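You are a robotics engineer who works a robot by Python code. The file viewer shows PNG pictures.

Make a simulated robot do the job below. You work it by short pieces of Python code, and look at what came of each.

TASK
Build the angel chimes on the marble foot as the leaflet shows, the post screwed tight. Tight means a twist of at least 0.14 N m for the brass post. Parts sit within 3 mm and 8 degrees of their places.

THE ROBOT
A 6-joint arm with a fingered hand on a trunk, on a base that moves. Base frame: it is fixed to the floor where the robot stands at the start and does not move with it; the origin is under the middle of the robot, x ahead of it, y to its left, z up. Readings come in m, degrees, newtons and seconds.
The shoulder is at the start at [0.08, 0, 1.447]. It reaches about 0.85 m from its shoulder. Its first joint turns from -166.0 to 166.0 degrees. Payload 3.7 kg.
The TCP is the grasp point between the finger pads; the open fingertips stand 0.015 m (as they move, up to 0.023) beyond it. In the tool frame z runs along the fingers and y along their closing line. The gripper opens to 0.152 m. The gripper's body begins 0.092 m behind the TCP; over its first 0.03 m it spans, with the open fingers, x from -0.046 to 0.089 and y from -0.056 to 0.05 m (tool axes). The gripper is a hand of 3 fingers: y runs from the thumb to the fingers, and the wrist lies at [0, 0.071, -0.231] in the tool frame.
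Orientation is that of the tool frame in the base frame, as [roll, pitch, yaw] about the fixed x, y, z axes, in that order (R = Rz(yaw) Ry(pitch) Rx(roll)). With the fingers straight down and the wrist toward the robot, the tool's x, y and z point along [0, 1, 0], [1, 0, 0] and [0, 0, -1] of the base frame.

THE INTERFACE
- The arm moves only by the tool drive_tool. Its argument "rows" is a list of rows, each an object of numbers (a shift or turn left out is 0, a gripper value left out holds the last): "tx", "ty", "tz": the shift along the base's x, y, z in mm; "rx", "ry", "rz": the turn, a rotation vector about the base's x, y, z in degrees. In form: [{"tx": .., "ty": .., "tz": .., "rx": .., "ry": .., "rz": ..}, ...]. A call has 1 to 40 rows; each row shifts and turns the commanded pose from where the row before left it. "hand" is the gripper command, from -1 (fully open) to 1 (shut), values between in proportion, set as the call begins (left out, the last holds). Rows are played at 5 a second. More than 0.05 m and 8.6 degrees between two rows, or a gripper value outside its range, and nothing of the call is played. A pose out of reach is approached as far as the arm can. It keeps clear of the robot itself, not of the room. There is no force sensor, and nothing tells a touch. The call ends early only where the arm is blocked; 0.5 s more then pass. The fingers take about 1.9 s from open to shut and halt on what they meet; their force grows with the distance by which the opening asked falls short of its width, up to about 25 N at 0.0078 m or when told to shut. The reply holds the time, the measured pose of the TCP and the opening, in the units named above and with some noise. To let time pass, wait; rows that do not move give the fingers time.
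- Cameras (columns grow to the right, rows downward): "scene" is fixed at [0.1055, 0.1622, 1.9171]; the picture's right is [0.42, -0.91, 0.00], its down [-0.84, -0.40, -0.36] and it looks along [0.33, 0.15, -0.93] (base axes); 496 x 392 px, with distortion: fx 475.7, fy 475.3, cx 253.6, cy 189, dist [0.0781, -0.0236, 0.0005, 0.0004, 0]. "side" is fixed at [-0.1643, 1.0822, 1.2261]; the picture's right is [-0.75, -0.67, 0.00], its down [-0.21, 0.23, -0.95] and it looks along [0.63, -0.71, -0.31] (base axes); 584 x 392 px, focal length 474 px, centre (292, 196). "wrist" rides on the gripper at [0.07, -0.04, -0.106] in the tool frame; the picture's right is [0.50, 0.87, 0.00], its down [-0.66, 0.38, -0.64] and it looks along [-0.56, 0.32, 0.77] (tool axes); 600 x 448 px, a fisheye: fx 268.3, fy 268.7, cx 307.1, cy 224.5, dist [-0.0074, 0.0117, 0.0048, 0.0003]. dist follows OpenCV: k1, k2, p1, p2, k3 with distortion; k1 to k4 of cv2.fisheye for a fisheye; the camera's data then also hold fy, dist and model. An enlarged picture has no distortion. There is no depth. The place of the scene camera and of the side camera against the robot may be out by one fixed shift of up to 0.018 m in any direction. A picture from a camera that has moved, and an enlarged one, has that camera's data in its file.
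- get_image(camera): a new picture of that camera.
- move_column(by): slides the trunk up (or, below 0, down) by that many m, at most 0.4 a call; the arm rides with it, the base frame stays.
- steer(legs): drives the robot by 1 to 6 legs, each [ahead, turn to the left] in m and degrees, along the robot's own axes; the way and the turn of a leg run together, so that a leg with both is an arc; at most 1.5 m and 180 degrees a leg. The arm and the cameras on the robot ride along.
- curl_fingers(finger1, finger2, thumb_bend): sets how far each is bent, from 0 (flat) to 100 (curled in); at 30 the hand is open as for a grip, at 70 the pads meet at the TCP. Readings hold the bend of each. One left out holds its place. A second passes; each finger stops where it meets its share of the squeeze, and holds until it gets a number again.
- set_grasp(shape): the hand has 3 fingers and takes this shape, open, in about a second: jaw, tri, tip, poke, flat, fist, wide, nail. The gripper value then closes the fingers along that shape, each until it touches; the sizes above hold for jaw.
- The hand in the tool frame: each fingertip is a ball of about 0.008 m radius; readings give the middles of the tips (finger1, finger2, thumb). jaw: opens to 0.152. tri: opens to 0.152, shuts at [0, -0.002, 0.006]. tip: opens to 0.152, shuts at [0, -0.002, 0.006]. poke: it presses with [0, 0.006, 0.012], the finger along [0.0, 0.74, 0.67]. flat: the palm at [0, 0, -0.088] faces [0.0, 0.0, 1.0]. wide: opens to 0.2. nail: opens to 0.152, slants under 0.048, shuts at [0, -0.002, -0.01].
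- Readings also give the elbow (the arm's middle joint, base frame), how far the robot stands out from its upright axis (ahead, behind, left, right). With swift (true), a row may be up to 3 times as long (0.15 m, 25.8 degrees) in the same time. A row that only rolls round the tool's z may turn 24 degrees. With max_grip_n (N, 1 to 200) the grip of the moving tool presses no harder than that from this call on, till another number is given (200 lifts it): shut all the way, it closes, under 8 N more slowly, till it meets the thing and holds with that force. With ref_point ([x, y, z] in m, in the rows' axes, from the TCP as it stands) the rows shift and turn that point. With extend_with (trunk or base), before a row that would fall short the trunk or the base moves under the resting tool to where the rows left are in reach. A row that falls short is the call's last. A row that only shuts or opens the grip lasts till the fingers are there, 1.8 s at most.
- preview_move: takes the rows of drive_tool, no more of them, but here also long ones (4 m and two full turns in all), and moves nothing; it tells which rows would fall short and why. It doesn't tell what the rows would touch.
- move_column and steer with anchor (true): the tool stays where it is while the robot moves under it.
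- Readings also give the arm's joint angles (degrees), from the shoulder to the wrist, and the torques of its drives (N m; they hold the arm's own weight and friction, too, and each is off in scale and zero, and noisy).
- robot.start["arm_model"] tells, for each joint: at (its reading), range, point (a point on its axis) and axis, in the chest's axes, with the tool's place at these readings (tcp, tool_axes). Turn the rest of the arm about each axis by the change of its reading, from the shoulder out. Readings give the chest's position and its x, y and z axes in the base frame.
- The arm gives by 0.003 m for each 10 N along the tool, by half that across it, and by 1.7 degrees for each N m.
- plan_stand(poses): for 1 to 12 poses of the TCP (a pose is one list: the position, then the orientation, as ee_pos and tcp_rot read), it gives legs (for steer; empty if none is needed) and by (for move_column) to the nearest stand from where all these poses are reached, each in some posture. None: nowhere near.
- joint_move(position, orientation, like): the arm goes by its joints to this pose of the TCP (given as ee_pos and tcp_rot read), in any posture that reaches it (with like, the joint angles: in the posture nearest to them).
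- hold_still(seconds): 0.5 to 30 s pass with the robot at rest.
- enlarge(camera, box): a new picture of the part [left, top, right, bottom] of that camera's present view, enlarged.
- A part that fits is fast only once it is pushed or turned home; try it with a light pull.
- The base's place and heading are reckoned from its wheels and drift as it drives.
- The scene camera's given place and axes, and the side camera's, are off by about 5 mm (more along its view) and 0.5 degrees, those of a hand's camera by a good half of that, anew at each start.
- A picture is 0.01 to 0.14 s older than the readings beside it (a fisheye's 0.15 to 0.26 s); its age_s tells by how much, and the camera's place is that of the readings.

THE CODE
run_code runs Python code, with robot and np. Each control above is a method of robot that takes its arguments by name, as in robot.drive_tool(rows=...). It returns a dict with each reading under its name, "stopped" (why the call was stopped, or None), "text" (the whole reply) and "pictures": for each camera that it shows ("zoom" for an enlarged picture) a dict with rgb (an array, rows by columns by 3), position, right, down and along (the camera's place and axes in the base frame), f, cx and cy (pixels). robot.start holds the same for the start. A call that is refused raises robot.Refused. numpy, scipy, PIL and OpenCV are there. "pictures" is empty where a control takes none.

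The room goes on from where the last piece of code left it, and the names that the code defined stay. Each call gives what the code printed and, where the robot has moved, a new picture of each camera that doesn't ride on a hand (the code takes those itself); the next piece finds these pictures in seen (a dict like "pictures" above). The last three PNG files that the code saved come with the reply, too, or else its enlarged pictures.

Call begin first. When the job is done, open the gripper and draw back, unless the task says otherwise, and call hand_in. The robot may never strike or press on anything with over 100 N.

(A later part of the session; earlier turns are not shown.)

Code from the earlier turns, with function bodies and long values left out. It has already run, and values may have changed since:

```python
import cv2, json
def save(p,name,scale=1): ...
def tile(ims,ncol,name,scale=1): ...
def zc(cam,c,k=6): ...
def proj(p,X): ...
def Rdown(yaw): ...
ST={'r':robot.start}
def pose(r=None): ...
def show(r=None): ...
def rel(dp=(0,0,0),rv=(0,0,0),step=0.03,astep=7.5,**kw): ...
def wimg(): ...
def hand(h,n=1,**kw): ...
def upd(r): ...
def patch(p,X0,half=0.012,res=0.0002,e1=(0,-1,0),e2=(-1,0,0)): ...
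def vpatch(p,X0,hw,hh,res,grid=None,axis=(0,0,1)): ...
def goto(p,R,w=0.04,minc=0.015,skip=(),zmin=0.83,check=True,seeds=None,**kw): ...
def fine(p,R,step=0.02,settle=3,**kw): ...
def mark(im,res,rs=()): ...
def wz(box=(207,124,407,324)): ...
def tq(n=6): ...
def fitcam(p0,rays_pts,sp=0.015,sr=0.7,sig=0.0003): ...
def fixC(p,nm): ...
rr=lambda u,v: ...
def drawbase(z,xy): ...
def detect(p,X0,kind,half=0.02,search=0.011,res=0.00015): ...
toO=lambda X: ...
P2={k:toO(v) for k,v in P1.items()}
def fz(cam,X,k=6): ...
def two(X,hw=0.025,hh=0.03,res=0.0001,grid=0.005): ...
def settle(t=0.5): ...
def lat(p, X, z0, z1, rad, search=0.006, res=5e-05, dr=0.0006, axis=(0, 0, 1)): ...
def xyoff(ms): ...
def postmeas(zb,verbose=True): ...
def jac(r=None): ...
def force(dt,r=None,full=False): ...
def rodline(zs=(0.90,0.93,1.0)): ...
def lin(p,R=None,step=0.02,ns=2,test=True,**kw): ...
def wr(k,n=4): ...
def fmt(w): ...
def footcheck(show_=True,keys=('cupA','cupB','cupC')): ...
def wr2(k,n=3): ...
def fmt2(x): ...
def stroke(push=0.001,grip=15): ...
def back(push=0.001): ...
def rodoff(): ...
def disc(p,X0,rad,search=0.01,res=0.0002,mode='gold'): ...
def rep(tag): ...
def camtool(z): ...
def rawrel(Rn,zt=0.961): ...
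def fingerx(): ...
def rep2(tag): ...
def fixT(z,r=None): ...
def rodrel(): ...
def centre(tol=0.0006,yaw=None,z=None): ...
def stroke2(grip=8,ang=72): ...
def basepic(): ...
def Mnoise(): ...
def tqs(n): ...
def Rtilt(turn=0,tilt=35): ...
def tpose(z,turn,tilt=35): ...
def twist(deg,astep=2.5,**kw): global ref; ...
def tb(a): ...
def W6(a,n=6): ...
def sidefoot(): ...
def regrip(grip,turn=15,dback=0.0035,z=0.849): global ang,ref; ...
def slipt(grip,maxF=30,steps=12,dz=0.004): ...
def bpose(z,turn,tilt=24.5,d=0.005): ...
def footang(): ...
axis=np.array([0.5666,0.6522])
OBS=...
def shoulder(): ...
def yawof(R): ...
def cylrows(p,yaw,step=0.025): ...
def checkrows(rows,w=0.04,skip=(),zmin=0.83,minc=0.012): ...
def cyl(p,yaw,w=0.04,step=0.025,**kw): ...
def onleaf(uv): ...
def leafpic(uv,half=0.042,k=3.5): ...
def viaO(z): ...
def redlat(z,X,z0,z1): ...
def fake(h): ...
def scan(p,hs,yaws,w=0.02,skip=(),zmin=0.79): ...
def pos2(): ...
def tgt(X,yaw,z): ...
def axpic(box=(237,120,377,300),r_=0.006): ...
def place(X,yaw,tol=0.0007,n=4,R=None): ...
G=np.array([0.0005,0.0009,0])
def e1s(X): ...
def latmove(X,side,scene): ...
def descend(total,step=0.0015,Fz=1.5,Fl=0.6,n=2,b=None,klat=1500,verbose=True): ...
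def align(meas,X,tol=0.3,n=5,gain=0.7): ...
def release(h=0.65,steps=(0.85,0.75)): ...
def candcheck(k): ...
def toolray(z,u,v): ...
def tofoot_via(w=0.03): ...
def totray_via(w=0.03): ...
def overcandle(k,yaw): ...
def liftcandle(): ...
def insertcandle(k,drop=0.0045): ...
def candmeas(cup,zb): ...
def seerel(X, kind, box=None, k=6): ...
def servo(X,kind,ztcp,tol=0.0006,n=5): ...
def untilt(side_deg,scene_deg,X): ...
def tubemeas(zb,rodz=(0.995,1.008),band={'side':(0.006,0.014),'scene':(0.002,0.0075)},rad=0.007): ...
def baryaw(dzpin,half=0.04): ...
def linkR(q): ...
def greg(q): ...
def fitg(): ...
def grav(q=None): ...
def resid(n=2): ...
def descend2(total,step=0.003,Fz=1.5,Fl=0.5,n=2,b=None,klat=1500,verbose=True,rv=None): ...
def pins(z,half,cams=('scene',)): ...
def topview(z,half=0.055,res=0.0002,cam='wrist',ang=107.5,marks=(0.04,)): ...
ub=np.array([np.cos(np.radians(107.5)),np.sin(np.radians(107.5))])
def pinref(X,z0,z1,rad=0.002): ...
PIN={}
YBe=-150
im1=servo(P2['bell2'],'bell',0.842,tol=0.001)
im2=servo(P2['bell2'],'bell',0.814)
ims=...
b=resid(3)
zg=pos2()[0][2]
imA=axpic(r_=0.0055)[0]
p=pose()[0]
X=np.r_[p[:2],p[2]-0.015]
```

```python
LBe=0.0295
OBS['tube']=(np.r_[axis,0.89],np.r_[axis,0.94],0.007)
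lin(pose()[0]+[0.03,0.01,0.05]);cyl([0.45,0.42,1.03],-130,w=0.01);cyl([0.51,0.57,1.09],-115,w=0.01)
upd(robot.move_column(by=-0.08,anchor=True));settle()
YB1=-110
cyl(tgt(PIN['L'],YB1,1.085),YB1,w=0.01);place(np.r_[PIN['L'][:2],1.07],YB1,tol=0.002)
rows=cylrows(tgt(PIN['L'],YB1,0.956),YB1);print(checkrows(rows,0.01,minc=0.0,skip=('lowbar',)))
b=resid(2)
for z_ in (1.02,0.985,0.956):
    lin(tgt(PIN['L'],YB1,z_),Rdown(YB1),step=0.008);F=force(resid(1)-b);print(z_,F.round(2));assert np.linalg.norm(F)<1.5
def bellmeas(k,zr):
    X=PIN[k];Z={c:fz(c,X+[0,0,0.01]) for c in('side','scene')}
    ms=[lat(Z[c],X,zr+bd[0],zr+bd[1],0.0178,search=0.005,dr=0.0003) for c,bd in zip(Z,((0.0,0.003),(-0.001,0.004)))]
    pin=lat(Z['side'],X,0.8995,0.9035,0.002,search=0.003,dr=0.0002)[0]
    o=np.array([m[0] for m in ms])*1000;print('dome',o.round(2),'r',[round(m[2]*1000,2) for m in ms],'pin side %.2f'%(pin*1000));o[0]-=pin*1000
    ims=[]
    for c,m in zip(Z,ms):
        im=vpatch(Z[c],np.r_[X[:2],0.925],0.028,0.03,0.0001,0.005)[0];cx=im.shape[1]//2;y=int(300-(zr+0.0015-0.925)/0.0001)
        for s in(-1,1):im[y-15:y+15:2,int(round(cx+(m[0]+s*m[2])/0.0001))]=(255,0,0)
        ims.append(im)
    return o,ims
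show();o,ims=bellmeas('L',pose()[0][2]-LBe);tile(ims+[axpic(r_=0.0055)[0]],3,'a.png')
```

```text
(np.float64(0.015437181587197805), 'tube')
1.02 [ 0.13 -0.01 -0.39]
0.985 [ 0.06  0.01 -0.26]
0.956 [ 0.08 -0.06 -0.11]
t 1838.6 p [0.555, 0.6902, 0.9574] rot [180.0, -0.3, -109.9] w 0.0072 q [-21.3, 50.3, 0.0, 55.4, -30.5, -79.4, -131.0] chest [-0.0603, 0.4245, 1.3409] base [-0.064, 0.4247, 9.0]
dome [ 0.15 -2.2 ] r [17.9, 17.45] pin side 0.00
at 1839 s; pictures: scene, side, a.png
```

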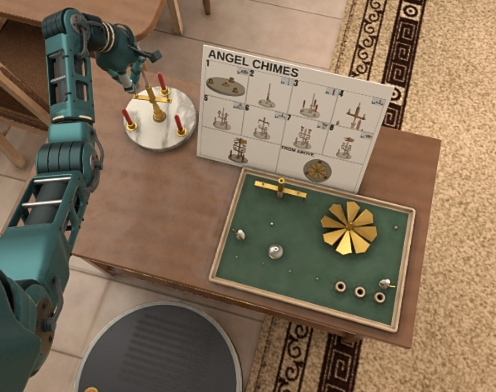

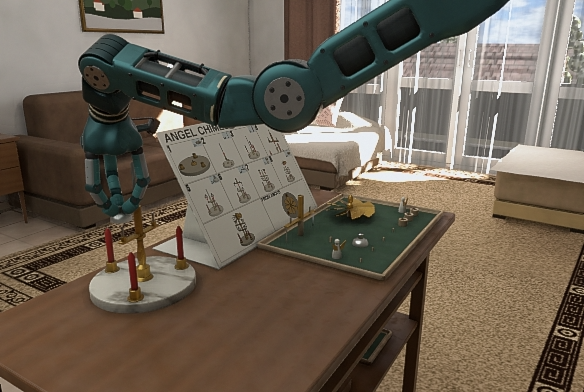

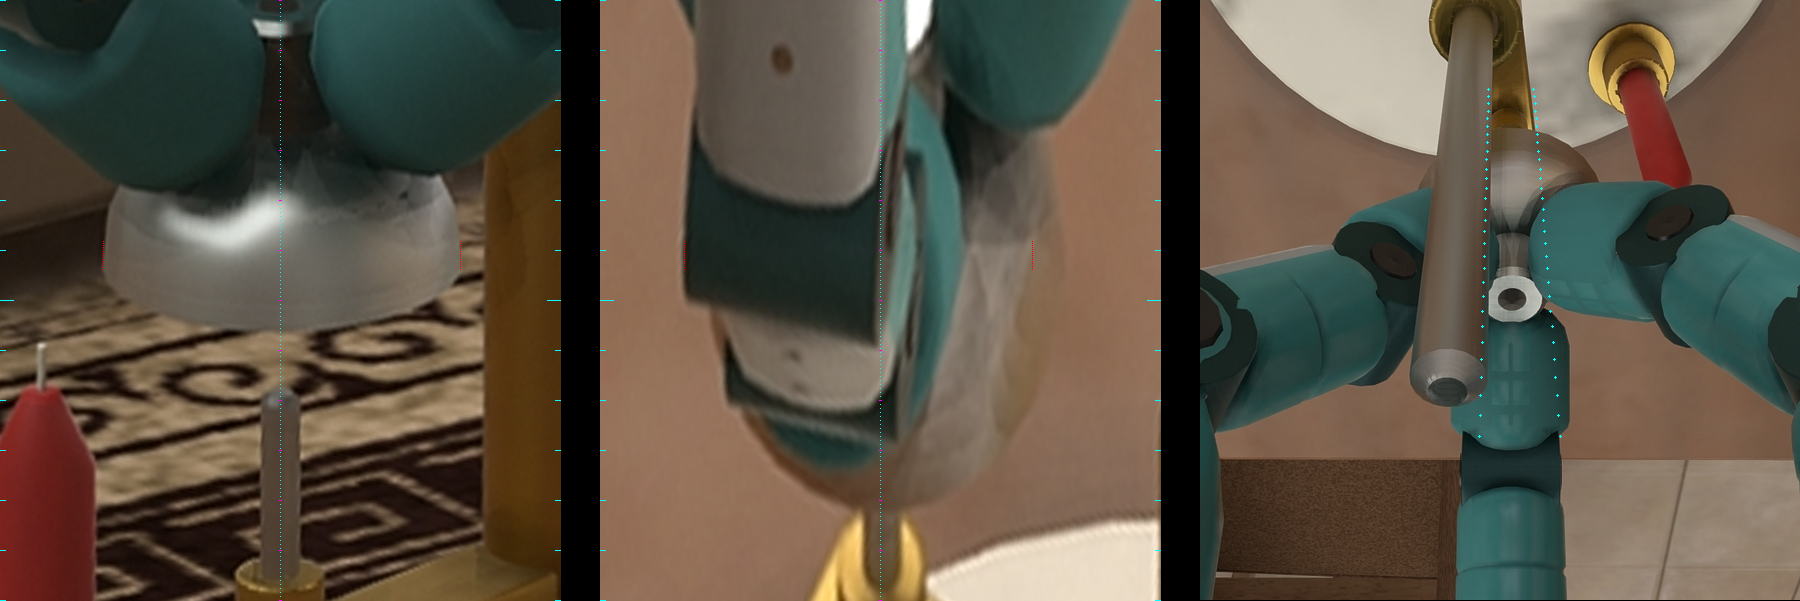

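```python
FISH={'f':268.3,'fy':268.7,'cx':307.1,'cy':224.5,'dist':[-0.0074,0.0117,0.0048,0.0003],'model':'fisheye'}
def wz_at(X,k=6): return fixT(zc('wrist',proj(fixT(FISH),X),k))
def circ(p,X0,rad,search=0.004,res=0.0001,dr=0.0002,arc=None):
    im,X=patch(p,X0,rad+search+0.002,res);f=cv2.GaussianBlur(np.log(im.astype(np.float32)+15),(0,0),1.2)
    gy,gx=np.gradient(f,axis=(0,1));n=im.shape[0]//2;m=int(search/res);best=None
    tc=p['position']-np.array(X0);a0=np.arctan2(-tc[0],-tc[1])
    angs=np.linspace(0,2*np.pi,72,endpoint=False) if arc is None else a0+np.radians(np.linspace(*arc,60))
    gs=[np.sqrt(np.linalg.norm(gx*np.cos(a)+gy*np.sin(a),axis=2)).astype(np.float32) for a in angs]
    for r_ in (rad-dr,rad,rad+dr):
        s=np.zeros((2*m+1,2*m+1),np.float32)
        for a,g in zip(angs,gs):
            s+=cv2.warpAffine(g,np.float32([[1,0,n-m+r_/res*np.cos(a)],[0,1,n-m+r_/res*np.sin(a)]]),(2*m+1,2*m+1),flags=cv2.INTER_LINEAR|cv2.WARP_INVERSE_MAP)
        if best is None or s.max()>best[0]:best=(s.max(),np.unravel_index(s.argmax(),s.shape),r_)
    i,j=best[1];i+=n-m;j+=n-m;im=im.copy()
    for a in angs:cv2.circle(im,(int(round(j+best[2]/res*np.cos(a))),int(round(i+best[2]/res*np.sin(a)))),1,(255,0,0),-1)
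    return X[i,j],best[2],im
TUBE=np.r_[(PIN['L'][:2]+PIN['R'][:2])/2,0.9404]
def bellwrist(k):
    p,R=pose();Xk=p+R@(G+[0,0,0.003]);zb_=wz_at(p+R@[0,0,0.015],4)
    B,_,i1=circ(zb_,Xk,0.0024,search=0.003)
    Rm,rr_,i2=circ(zb_,p+R@(G+[0,0,LBe-0.001]),0.0179,search=0.003,dr=0.0001,arc=(-70,70))
    T,rt_,i3=circ(wz_at(TUBE),TUBE,0.0069)
    pin=T[:2]+(PIN[k]-TUBE)[:2];e1=np.array(zb_['right'][:2]);e1/=np.linalg.norm(e1)
    ek=(B[:2]-pin)*1000;er=(Rm[:2]-pin)*1000;print('knob',ek.round(2),'rim',er.round(2),'lateral %.2f %.2f'%(ek@e1,er@e1),'rim r',rr_)
    return ek,er,e1,[i1,i2,i3]
ek,er,e1w,ims=bellwrist('L');print('side would be',e1s(PIN['L'])@ek,e1s(PIN['L'])@er)
tile(ims,3,'a.png',1.2)
```

```text
knob [-0.33  0.8 ] rim [-0.07 -0.03] lateral 0.19 0.08 rim r 0.018
side would be [-0.5489 -0.7649] [ 0.0591 -0.0401]
at 1839 s; pictures: a.png
```

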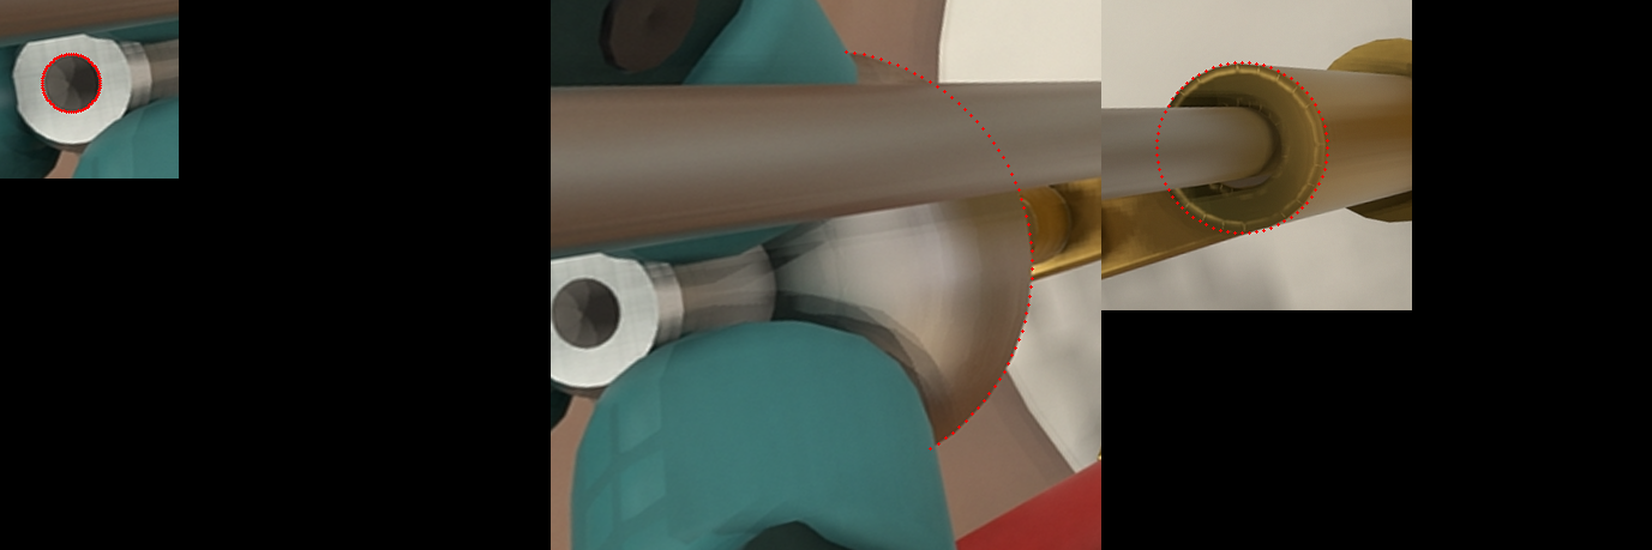

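```python
def bellerr(k):
    X=PIN[k];zs=fz('side',X+[0,0,0.01]);zr=pose()[0][2]-LBe
    m=lat(zs,X,zr,zr+0.003,0.0179,search=0.004,dr=0.0002);pin=lat(zs,X,0.899,0.9025,0.002,search=0.003,dr=0.0002)[0]
    ek,er,e1,ims=bellwrist(k);s=(m[0]-pin)*1000
    A=np.array([m[1],m[1],e1,e1,[-e1[1],e1[0]]]);y=np.array([s,s,ek@e1,er@e1,er@np.array([-e1[1],e1[0]])]);wt=np.array([1,1,1,1,0.6])
    e=np.linalg.lstsq(A*wt[:,None],y*wt,rcond=None)[0];print('  side %.2f pin %.2f -> err'%(s,pin*1000),e.round(2))
    return e/1000,[vpatch(zs,np.r_[X[:2],0.92],0.028,0.03,0.0001,0.005)[0]]
def align2(f,tol=0.0004,n=6,gain=0.6):
    for it in range(n):
        e,ims=f()
        if np.linalg.norm(e)<tol:break
        rel([-e[0]*gain,-e[1]*gain,0]);settle(0.6)
    return e,ims
rel([0,0,-0.010],step=0.003);settle(0.6)
e,ims=align2(lambda:bellerr('L'));show()
if np.linalg.norm(e)<0.0007:
    F,b=descend2(0.012,step=0.002,Fz=0.7,Fl=0.4,n=3)
    ims+=bellerr('L')[1]
tile(ims,2,'a.png')
```

```text
knob [-0.63  1.2 ] rim [-0.37  0.27] lateral 0.41 0.32 rim r 0.0179
  side 0.40 pin 0.00 -> err [-0.41 -0.13]
knob [-0.53  1.2 ] rim [-0.37  0.37] lateral 0.32 0.31 rim r 0.018
  side 0.45 pin 0.00 -> err [-0.36 -0.18]
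knob [0.57 1.59] rim [0.85 0.61] lateral -0.84 -0.95 rim r 0.0179
  side -0.50 pin 0.00 -> err [0.81 0.23]
knob [0.47 1.79] rim [0.65 1.01] lateral -0.77 -0.82 rim r 0.018
  side -0.60 pin 0.00 -> err [0.65 0.47]
knob [-0.43  1.09] rim [-0.25  0.31] lateral 0.23 0.19 rim r 0.018
  side 0.25 pin 0.00 -> err [-0.26 -0.05]
t 1844.8 p [0.5551, 0.6891, 0.9458] rot [-179.9, -0.4, -110.0] w 0.0072 q [-21.3, 49.9, 0.0, 53.9, -30.7, -77.8, -130.1] chest [-0.0604, 0.4245, 1.3409] base [-0.064, 0.4247, 9.0]
  2.0 z 0.9432 [-0.07 -0.03  0.07]
  4.0 z 0.9420 [-0.06  0.01 -0.03]
  6.0 z 0.9401 [-0.01  0.03 -0.04]
  8.0 z 0.9377 [-0.1   0.39 -0.15]
  10.0 z 0.9365 [-0.12 -0.    0.06]
  12.0 z 0.9334 [-0.06  0.02  0.04]
knob [-0.53  1.49] rim [-0.35  0.61] lateral 0.27 0.24 rim r 0.0179
  side -0.75 pin 0.90 -> err [-0.37  0.96]
at 1862 s; pictures: scene, side, a.png
```

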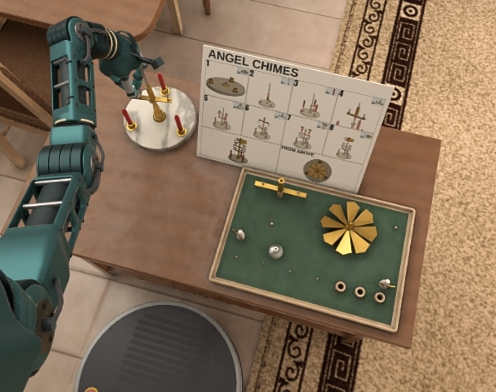

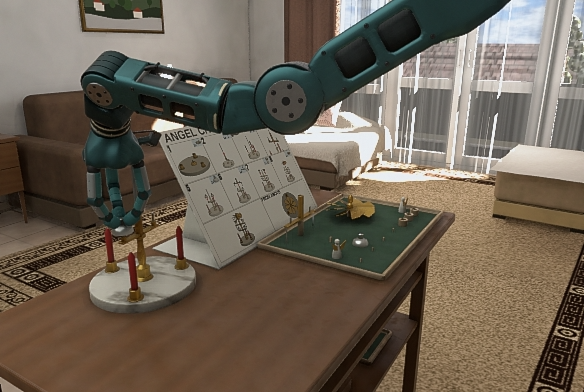

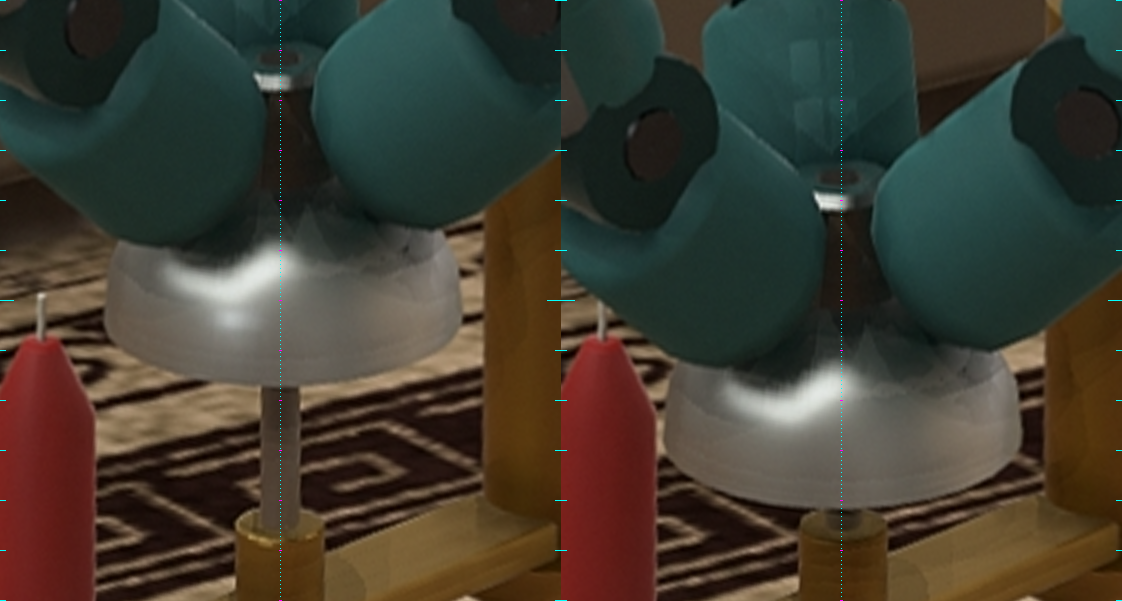

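```python
F,b=descend2(0.015,step=0.0015,Fz=0.6,Fl=0.4,n=3,b=b)
X=PIN['L'];zs=fz('side',X+[0,0,0.01])
tile([vpatch(zs,np.r_[X[:2],0.92],0.028,0.03,0.0001,0.005)[0],fz('side',np.r_[axis,1.02]),wimg()],3,'a.png')
```

```text
1.5 z 0.9326 [-0.06 -0.07 -0.02]
  3.0 z 0.9308 [-0.1  -0.11  0.03]
  4.5 z 0.9290 [-0.13 -0.12  0.05]
  6.0 z 0.9276 [-0.01 -0.05  0.04]
  7.5 z 0.9256 [-0.03 -0.06  0.02]
  9.0 z 0.9244 [-0.09 -0.15  0.6 ]
  10.5 z 0.9244 [-0.05 -0.15  0.54]
  12.0 z 0.9251 [ 0.04 -0.01  2.28]
at 1882 s; pictures: scene, side, a.png
```

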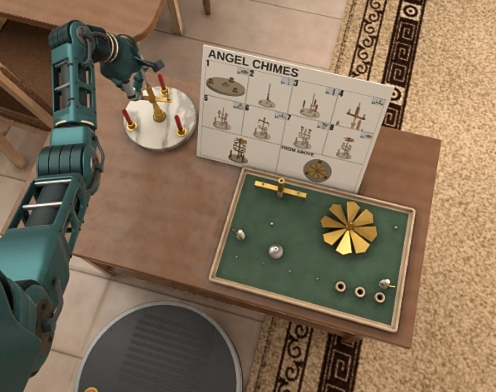

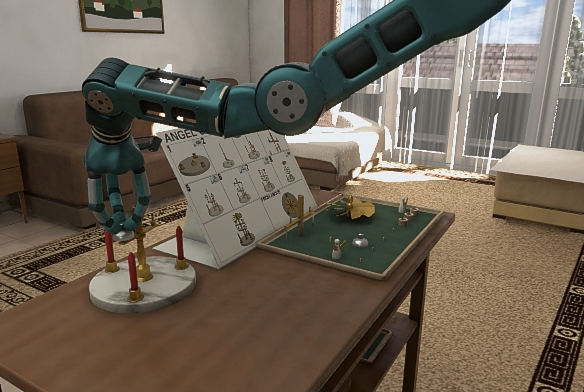

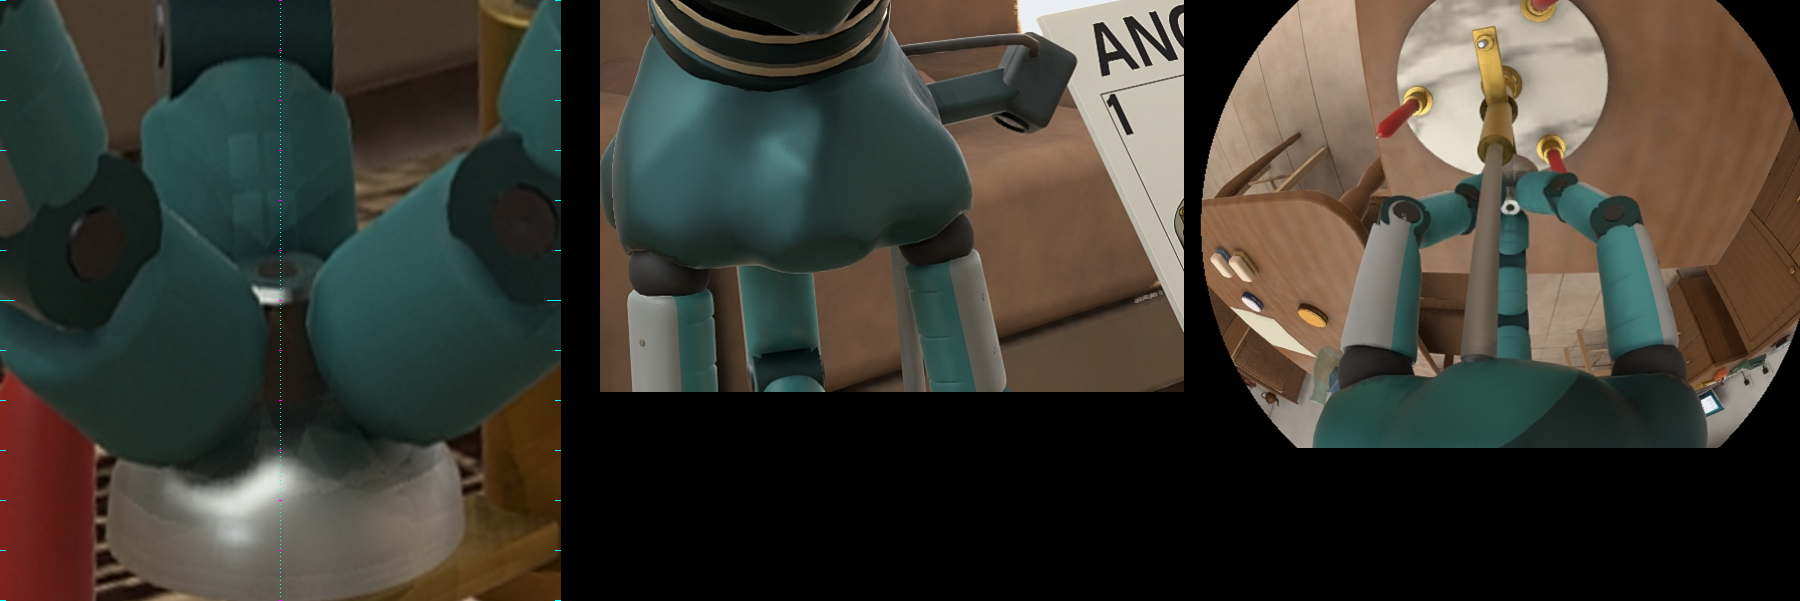

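```python
rel([0,0,0.0012]);settle();print(force(resid(2)-b).round(2))
release(0.68,steps=(0.87,0.78));print(ST['r']['gripper_width'],force(resid(2)-b).round(2))
p=pose()[0];lin(np.r_[p[:2],0.96],step=0.005);lin(np.r_[p[:2],1.06],step=0.01)
cyl([0.52,0.56,1.06],-115);cyl([0.44,0.36,1.0],-140);cyl([0.39,0.26,0.93],-150)
X=np.r_[axis,0.91]
tile([vpatch(fz('side',PIN['L']),np.r_[PIN['L'][:2],0.91],0.028,0.028,0.0001,0.005)[0],topview(0.8895,cam='scene')],2,'a.png')
```

```text
[-0.4  -0.49  2.32]
0.0231 [-0.28 -0.38  1.5 ]
at 1903 s; pictures: scene, side, a.png
```

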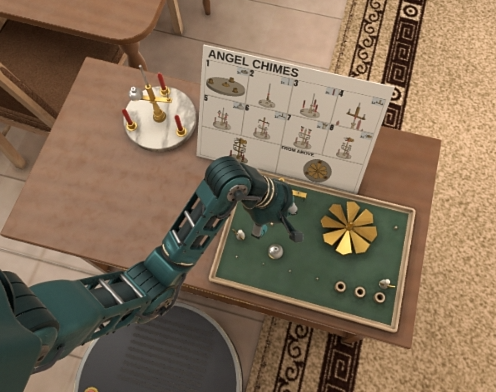

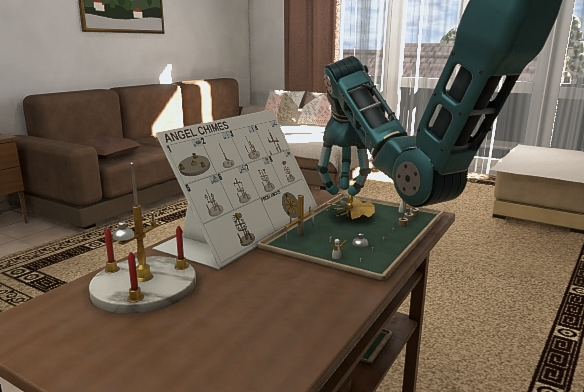

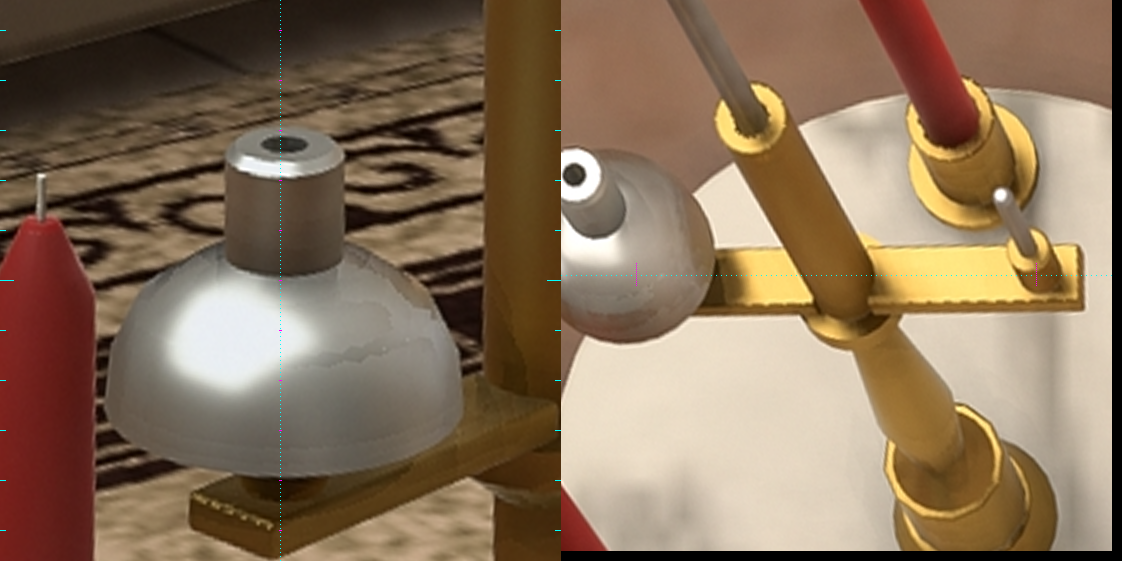

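```python
import inspect
print(OBS)
print(pose())
print(PIN,TUBE,axis)
```

```text
{'fan': (array([0.4867, 0.0896, 0.7751]), array([0.4867, 0.0896, 0.7851]), 0.07), 'up': (array([0.4929, 0.3181, 0.8649]), array([0.5075, 0.2314, 0.865 ]), 0.025), 'post': (array([0.5666, 0.6522, 0.8   ]), array([0.5666, 0.6522, 1.022 ]), 0.004), 'candA': (array([0.6388, 0.675 , 0.8   ]), array([0.6388, 0.675 , 0.89  ]), 0.006), 'candB': (array([0.5107, 0.7037, 0.8   ]), array([0.5107, 0.7037, 0.89  ]), 0.006), 'candC': (array([0.5504, 0.5782, 0.8   ]), array([0.5504, 0.5782, 0.89  ]), 0.006), 'lowbar': (array([0.5531, 0.6951, 0.9   ]), array([0.5801, 0.6093, 0.9   ]), 0.018), 'tube': (array([0.5666, 0.6522, 0.89  ]), array([0.5666, 0.6522, 0.94  ]), 0.007)}
(array([0.3909, 0.2631, 0.9261]), array([[-0.8652, -0.5015, -0.    ],
       [-0.5015,  0.8652,  0.    ],
       [ 0.    ,  0.    , -1.    ]]))
{'L': array([0.5542, 0.6895, 0.915 ]), 'R': array([0.5783, 0.6132, 0.915 ])} [0.5662 0.6513 0.9404] [0.5666 0.6522]
at 1903 s; pictures: none, as the robot has not moved
```

```python
PR,ims,o=pinref(PIN['R'],0.903,0.913);print(PR,o)
TB,ims2,o2=pinref(np.r_[TUBE[:2],0.93],0.922,0.938,rad=0.007);print(TB,o2)
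tile(ims+ims2,4,'pr.png')
```

```text
[0.579  0.6132 0.915 ] [-0.4   0.45]
[0.5666 0.6511 0.93  ] [0.05 0.45]
at 1903 s; pictures: pr.png
```

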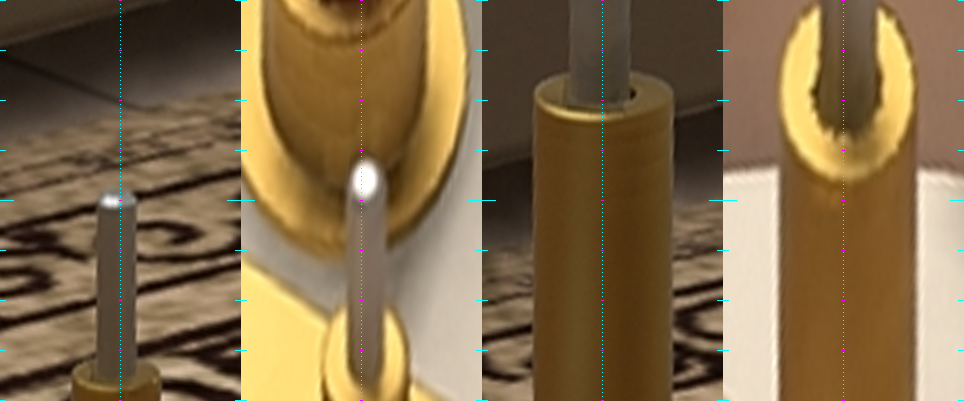

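```python
PIN['R']=PR.copy();TUBE=np.r_[TB[:2],0.9404]
OBS['bellL']=(np.r_[PIN['L'][:2],0.905],np.r_[PIN['L'][:2],0.906],0.018)
print('bell');scan(np.r_[P2['bell1'][:2],0.8145],[1.30,1.34],[-135,-150,-165,-180])
print('pin');scan(np.r_[PIN['R'][:2],0.925],[1.28,1.31,1.34],[-125,-135,-143,-150,-158],w=0.025,skip=('lowbar',))
print('hover');scan(np.r_[PIN['R'][:2],1.085],[1.31,1.34],[-125,-135,-143,-150,-158],w=0.012)
W=wimg();save(W,'w.png')
```

```text
bell
  h 1.3  -135:e106/5z -150:e104/5z -165:e101/5z -180:e98/5z
  h 1.34  -135:e99/5z -150:e97/5z -165:e94/5z -180:e90/5z
pin
  h 1.28  -125:e59/-10p -135:e53/-5p -143:e47/0p -150:e41/3p -158:e32/3p
  h 1.31  -125:e55/-10p -135:e49/-5p -143:e42/0p -150:e35/3p -158:e21/3p
  h 1.34  -125:e50/-10p -135:e43/-5p -143:e35/0p -150:e24/3p
hover
  h 1.31  -125:e65/47p -135:e60/47p -143:e55/48p -150:e50/49p -158:e44/50p
  h 1.34  -125:e65/47p -135:e60/47p -143:e55/48p -150:e50/49p -158:e43/50p
at 1903 s; pictures: w.png
```

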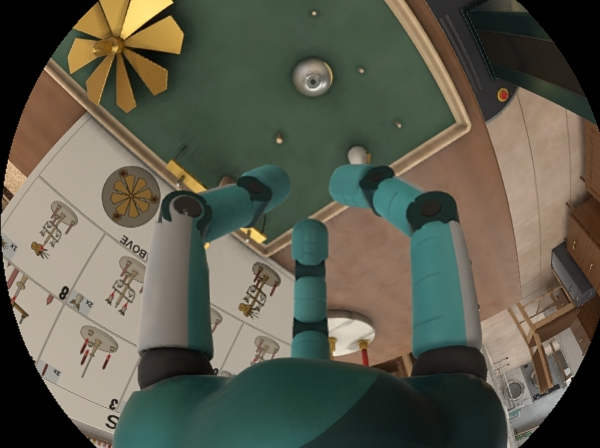

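```python
upd(robot.move_column(by=-0.03,anchor=True));settle()
hand(0.58,3)
P=P2['bell1']
print(cyl(tgt(P,-152,0.90),-152,w=0.032))
lin(tgt(P,-152,0.842),Rdown(-152))
i1=servo(P,'bell',0.842)
show()
tile([i1,wimg()],2,'a.png')
```

```text
(np.float64(0.04998656045954808), 'z')
  servo [1.61 1.56] 1.4
  servo [0.47 1.15] -0.1
  servo [-0.46 -0.93] -0.5
  servo [-0.66 -1.17] 1.3
  servo [-0.57 -0.93] -0.1
t 1914.6 p [0.366, 0.2246, 0.8434] rot [-179.7, -0.2, -152.0] w 0.0297 q [34.7, 11.1, 0.0, 106.0, -23.0, -83.5, -147.7] chest [-0.0603, 0.4253, 1.3144] base [-0.064, 0.4247, 9.0]
at 1915 s; pictures: scene, side, a.png
```

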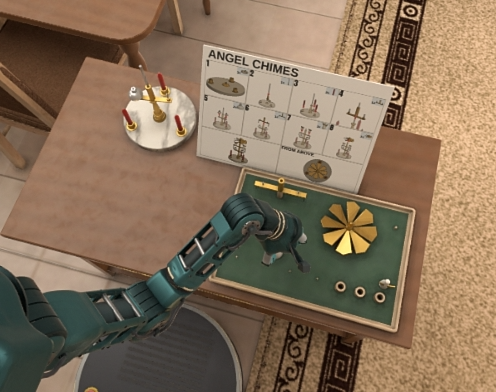

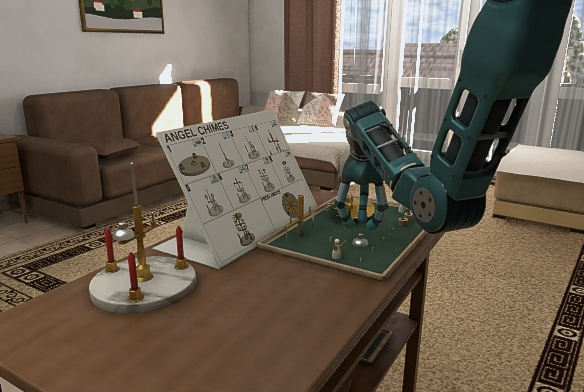

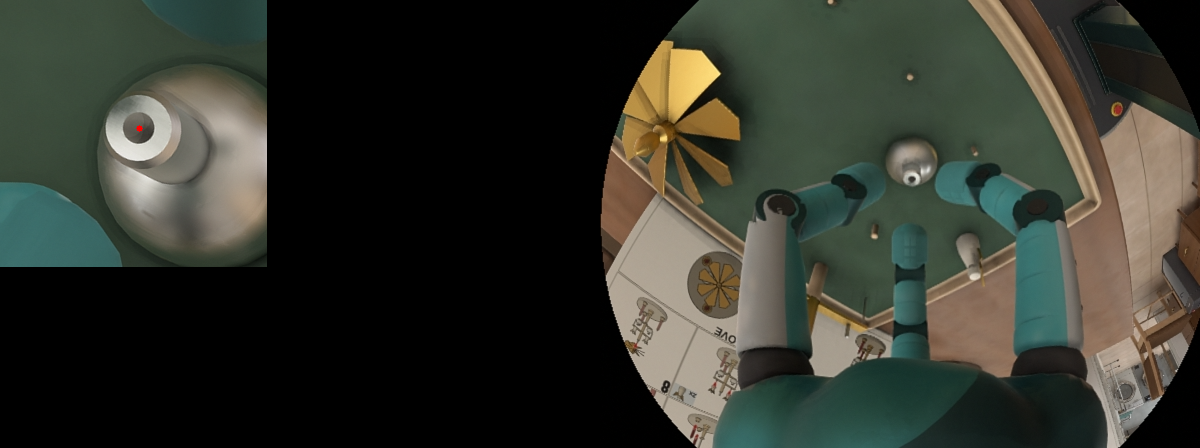

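```python
p,R=pose();e,_=seerel(P,'bell');print(e)
rel([e[0]*0.7,e[1]*0.7,0.815-p[2]],step=0.01);settle(0.7)
i1=servo(P,'bell',0.8148)
show()
tile([i1,wimg()],2,'a.png')
```

```text
[-0.0001  0.0007 -0.0311]
  servo [-0.39  0.23] -0.6
t 1916.3 p [0.3659, 0.2252, 0.8154] rot [-179.7, -0.2, -152.0] w 0.0297 q [34.6, 9.8, 0.0, 101.4, -23.4, -78.1, -145.3] chest [-0.0603, 0.4253, 1.3144] base [-0.064, 0.4247, 9.0]
at 1916 s; pictures: scene, side, a.png
```

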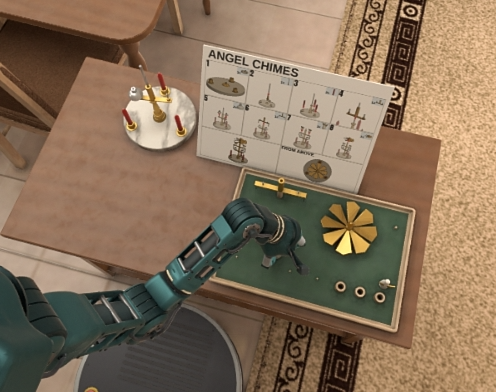

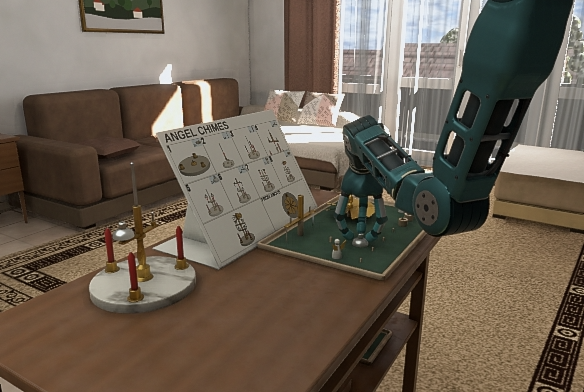

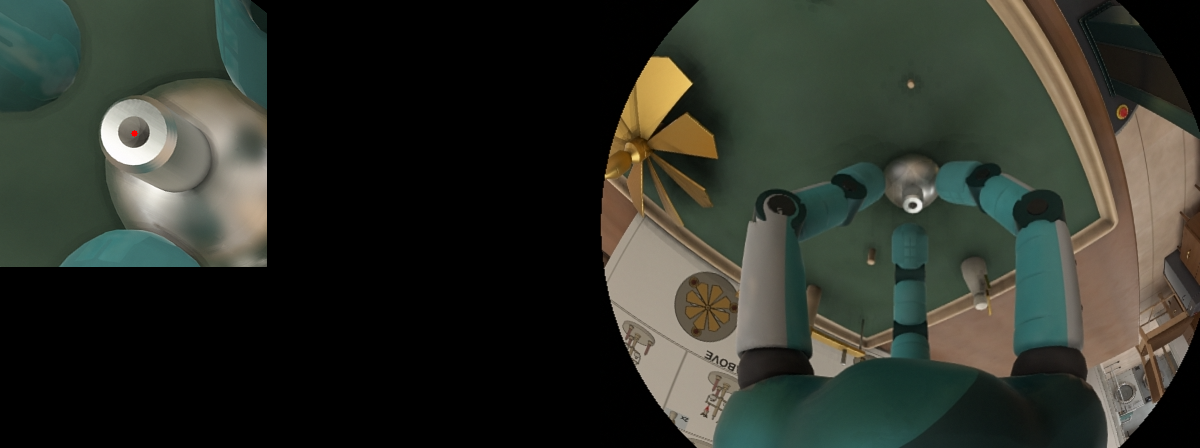

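```python
hand(1,10,max_grip_n=5);settle();show();zg=pose()[0][2]
a=wz_at(pose()[0]+pose()[1]@[0,0,0.012],3)
b=resid(4)
rel([0,0,0.006],step=0.003);settle();print(force(resid(3)-b))
rel([0,0,0.034],step=0.006);settle();show()
c=wz_at(pose()[0]+pose()[1]@[0,0,0.012],3)
p,R=pose()
d=vpatch(fz('side',p+[0,0,-0.015]),p+[0,0,-0.015],0.03,0.035,0.00015,0.005)[0]
tile([a,c,d],3,'a.png')
```

```text
t 1919.6 p [0.366, 0.2252, 0.8154] rot [-179.7, -0.2, -152.0] w 0.0061 q [34.6, 9.8, 0.0, 101.4, -23.4, -78.1, -145.3] chest [-0.0603, 0.4253, 1.3144] base [-0.064, 0.4247, 9.0]
[-0.0495  0.0425  0.1233]
t 1926.3 p [0.3659, 0.2238, 0.8557] rot [-179.7, -0.2, -152.0] w 0.0061 q [34.6, 11.7, 0.0, 107.8, -22.9, -85.8, -148.7] chest [-0.0603, 0.4253, 1.3144] base [-0.064, 0.4247, 9.0]
at 1926 s; pictures: scene, side, a.png
```

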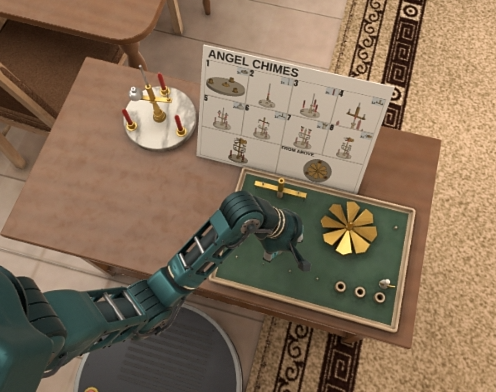

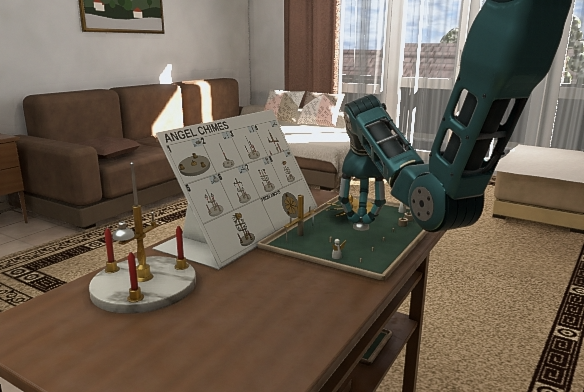

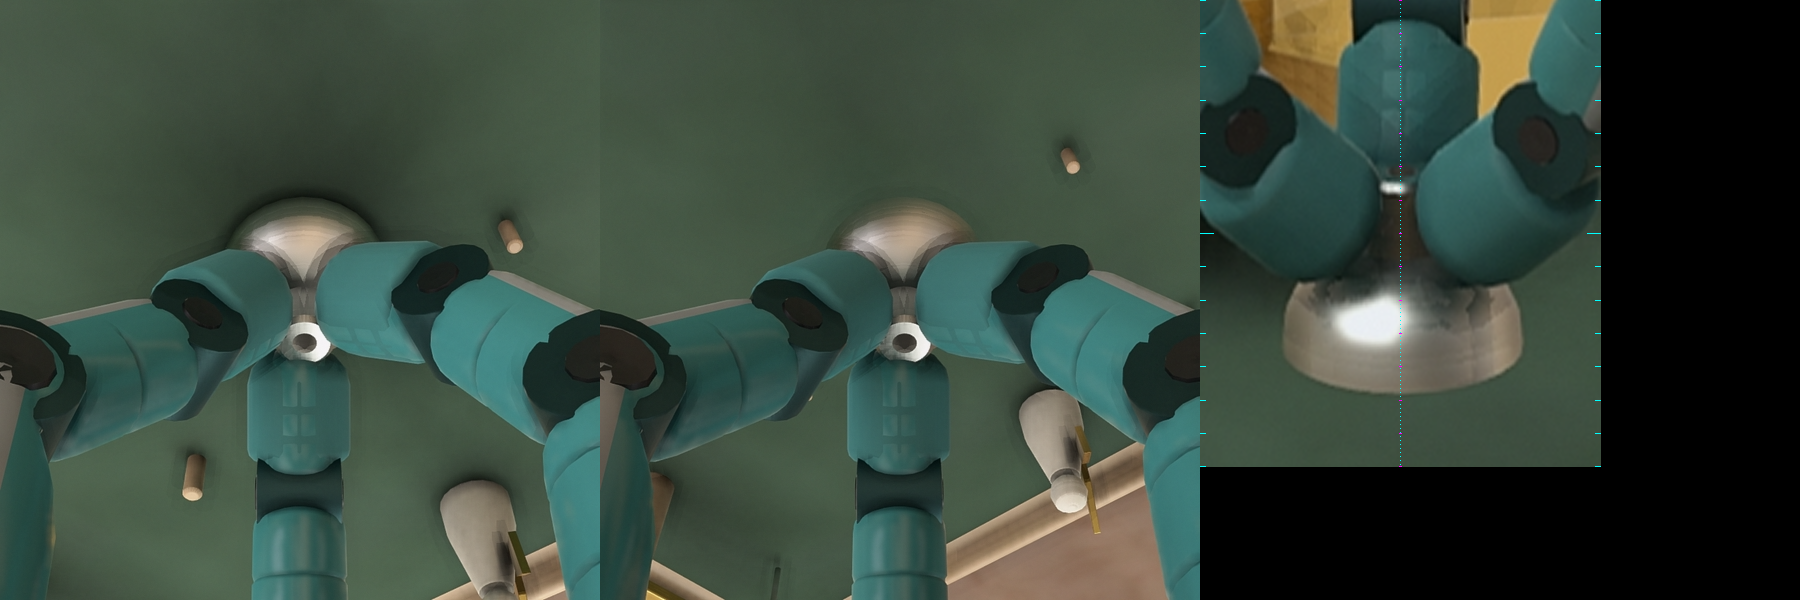

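```python
LBe=0.0303
p,R=pose();lin([p[0],p[1],0.93])
print(cyl([0.45,0.38,1.02],-148,w=0.012))
print(cyl([0.52,0.54,1.085],-145,w=0.012))
print(cyl(tgt(PIN['R'],-152,1.08),-152,w=0.012));show()
p,R=pose();X=p+R@(G+[0,0,0.018])
tile(two(X,0.03,0.03,0.00012)+[wimg()],3,'a.png')
```

```text
Traceback (most recent call last):
  File "code116", line 3, in <module>
    print(cyl([0.45,0.38,1.02],-148,w=0.012))
          ~~~^^^^^^^^^^^^^^^^^^^^^^^^^^^^^^^
  File "code73", line 28, in cyl
    rows=cylrows(p,yaw,step);c=checkrows(rows,w,**kw);play(rows+[{}]*2);settle(0.7);return c
                               ~~~~~~~~~^^^^^^^^^^^^^
  File "code73", line 23, in checkrows
    if bad:raise Exception('IK fails at rows %s of %d: %s'%(bad,len(rows),o[bad[0]][1].round(0)))
           ^^^^^^^^^^^^^^^^^^^^^^^^^^^^^^^^^^^^^^^^^^^^^^^^^^^^^^^^^^^^^^^^^^^^^^^^^^^^^^^^^^^^^^
Exception: IK fails at rows [7, 8] of 9: [  12.   32.    0.  113.  -36. -115. -149.]
at 1928 s; pictures: scene, side
```

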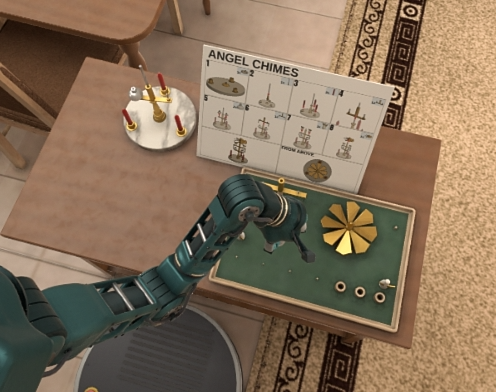

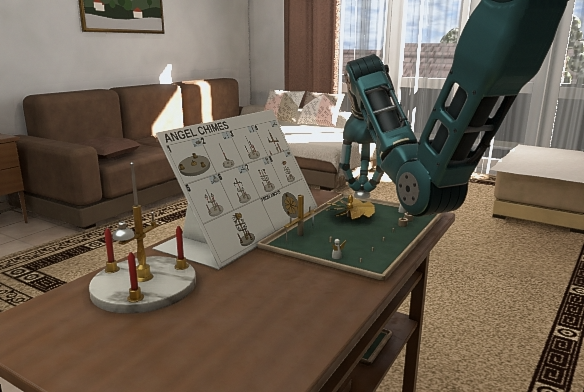

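```python
print(cyl([0.45,0.38,0.99],-148,w=0.012))
print(cyl([0.53,0.53,1.04],-148,w=0.012))
print(cyl(tgt(PIN['R'],-152,1.05),-152,w=0.012));show()
p,R=pose();X=p+R@(G+[0,0,0.018])
tile(two(X,0.03,0.03,0.00012)+[wimg()],3,'a.png')
```

```text
(np.float64(0.07519150129560884), 'up')
Traceback (most recent call last):
  File "code117", line 2, in <module>
    print(cyl([0.53,0.53,1.04],-148,w=0.012))
          ~~~^^^^^^^^^^^^^^^^^^^^^^^^^^^^^^^
  File "code73", line 28, in cyl
    rows=cylrows(p,yaw,step);c=checkrows(rows,w,**kw);play(rows+[{}]*2);settle(0.7);return c
                               ~~~~~~~~~^^^^^^^^^^^^^
  File "code73", line 23, in checkrows
    if bad:raise Exception('IK fails at rows %s of %d: %s'%(bad,len(rows),o[bad[0]][1].round(0)))
           ^^^^^^^^^^^^^^^^^^^^^^^^^^^^^^^^^^^^^^^^^^^^^^^^^^^^^^^^^^^^^^^^^^^^^^^^^^^^^^^^^^^^^^
Exception: IK fails at rows [3, 4, 5, 6] of 8: [   0.   40.    0.   99.  -40. -114. -138.]
at 1931 s; pictures: scene, side
```

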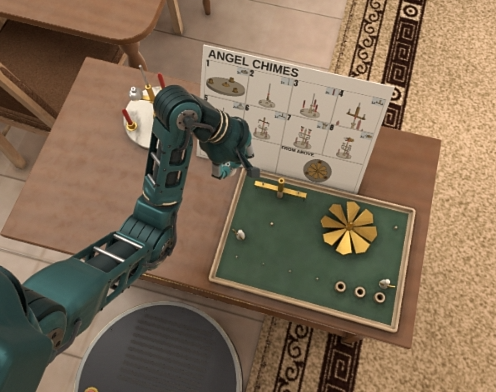

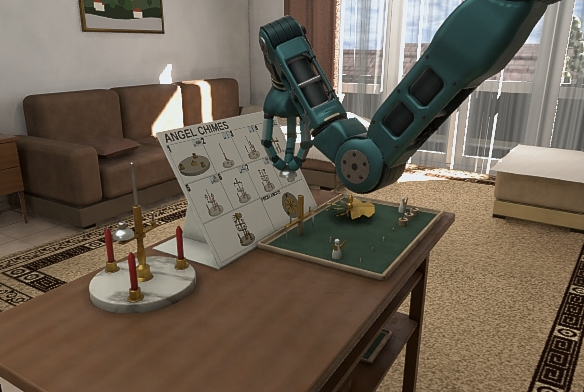

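```python
print(cyl([0.53,0.53,0.995],-142,w=0.012))
print(cyl([0.58,0.58,0.995],-150,w=0.012))
print(cyl(tgt(PIN['R'],-152,0.99),-152,w=0.012));show()
p,R=pose();X=p+R@(G+[0,0,0.018])
tile(two(X,0.03,0.03,0.00012)+[wimg()],3,'a.png')
```

```text
(np.float64(0.06408217812793741), 'post')
(np.float64(0.029173379880880954), 'leaf')
(np.float64(0.019354299584010554), 'post')
t 1938.8 p [0.5797, 0.6129, 0.9906] rot [-180.0, -0.1, -152.0] w 0.0071 q [-14.9, 62.2, 0.0, 42.8, -40.5, -99.2, -102.8] chest [-0.0602, 0.4255, 1.3144] base [-0.064, 0.4247, 9.0]
at 1939 s; pictures: scene, side, a.png
```

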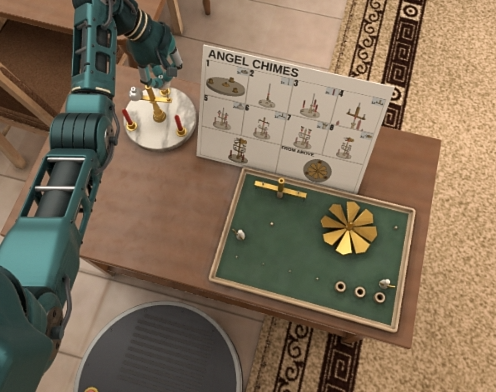

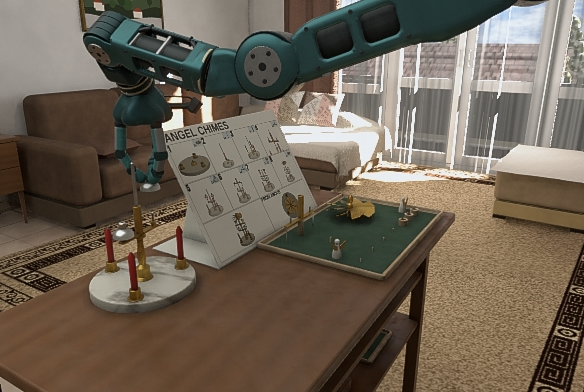

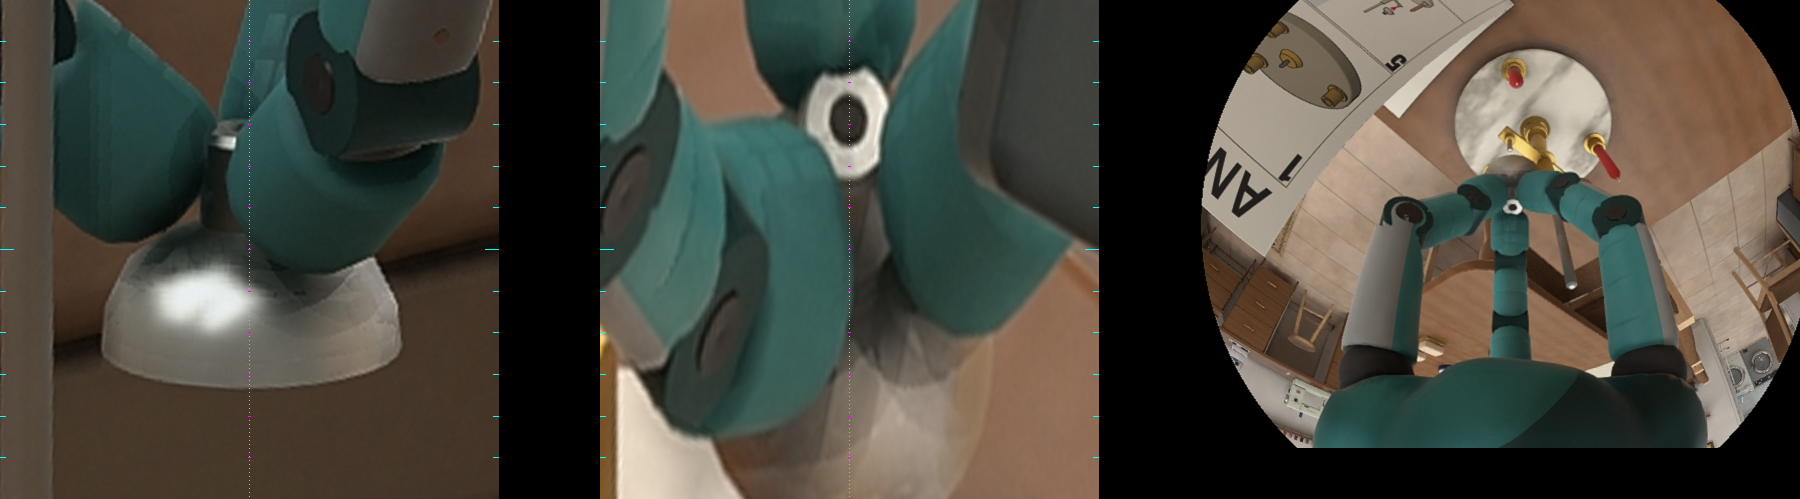

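```python
p,R=pose();lin([p[0],p[1],0.953],step=0.01)
def bellR():
    X=PIN['R'];p,R=pose();zr=p[2]-LBe
    zs=fz('side',np.r_[X[:2],zr]);zc_=fz('scene',np.r_[X[:2],zr+0.01])
    m=lat(zs,X,zr+0.0005,zr+0.003,0.0179,search=0.004,dr=0.0002)
    pin=lat(zs,X,0.899,0.9025,0.002,search=0.003,dr=0.0002)[0]
    K,rk,ik=circ(zc_,np.r_[X[:2],p[2]-0.003],0.0024,search=0.004)
    E=e1s(X);ks=E[1]@(K-X)[:2]
    print('side rim %.2f pin %.2f | scene knob %.2f'%(m[0]*1000,pin*1000,ks*1000),(K-X)[:2]*1000)
    return np.array([m[0],pin,ks]),[vpatch(zs,np.r_[X[:2],0.92],0.028,0.035,0.0001,0.005)[0],vpatch(zc_,np.r_[X[:2],0.92],0.028,0.035,0.0001,0.005)[0],ik]
o,ims=bellR();show()
tile(ims[:2]+[wimg()],3,'a.png')
```

```text
side rim -1.45 pin 0.00 | scene knob -1.44 [0.3 2.3]
t 1941.1 p [0.581, 0.6146, 0.9529] rot [-180.0, -0.1, -152.0] w 0.0062 q [-15.0, 61.4, 0.0, 36.5, -40.0, -93.8, -98.1] chest [-0.0602, 0.4255, 1.3144] base [-0.064, 0.4247, 9.0]
at 1941 s; pictures: scene, side, a.png
```

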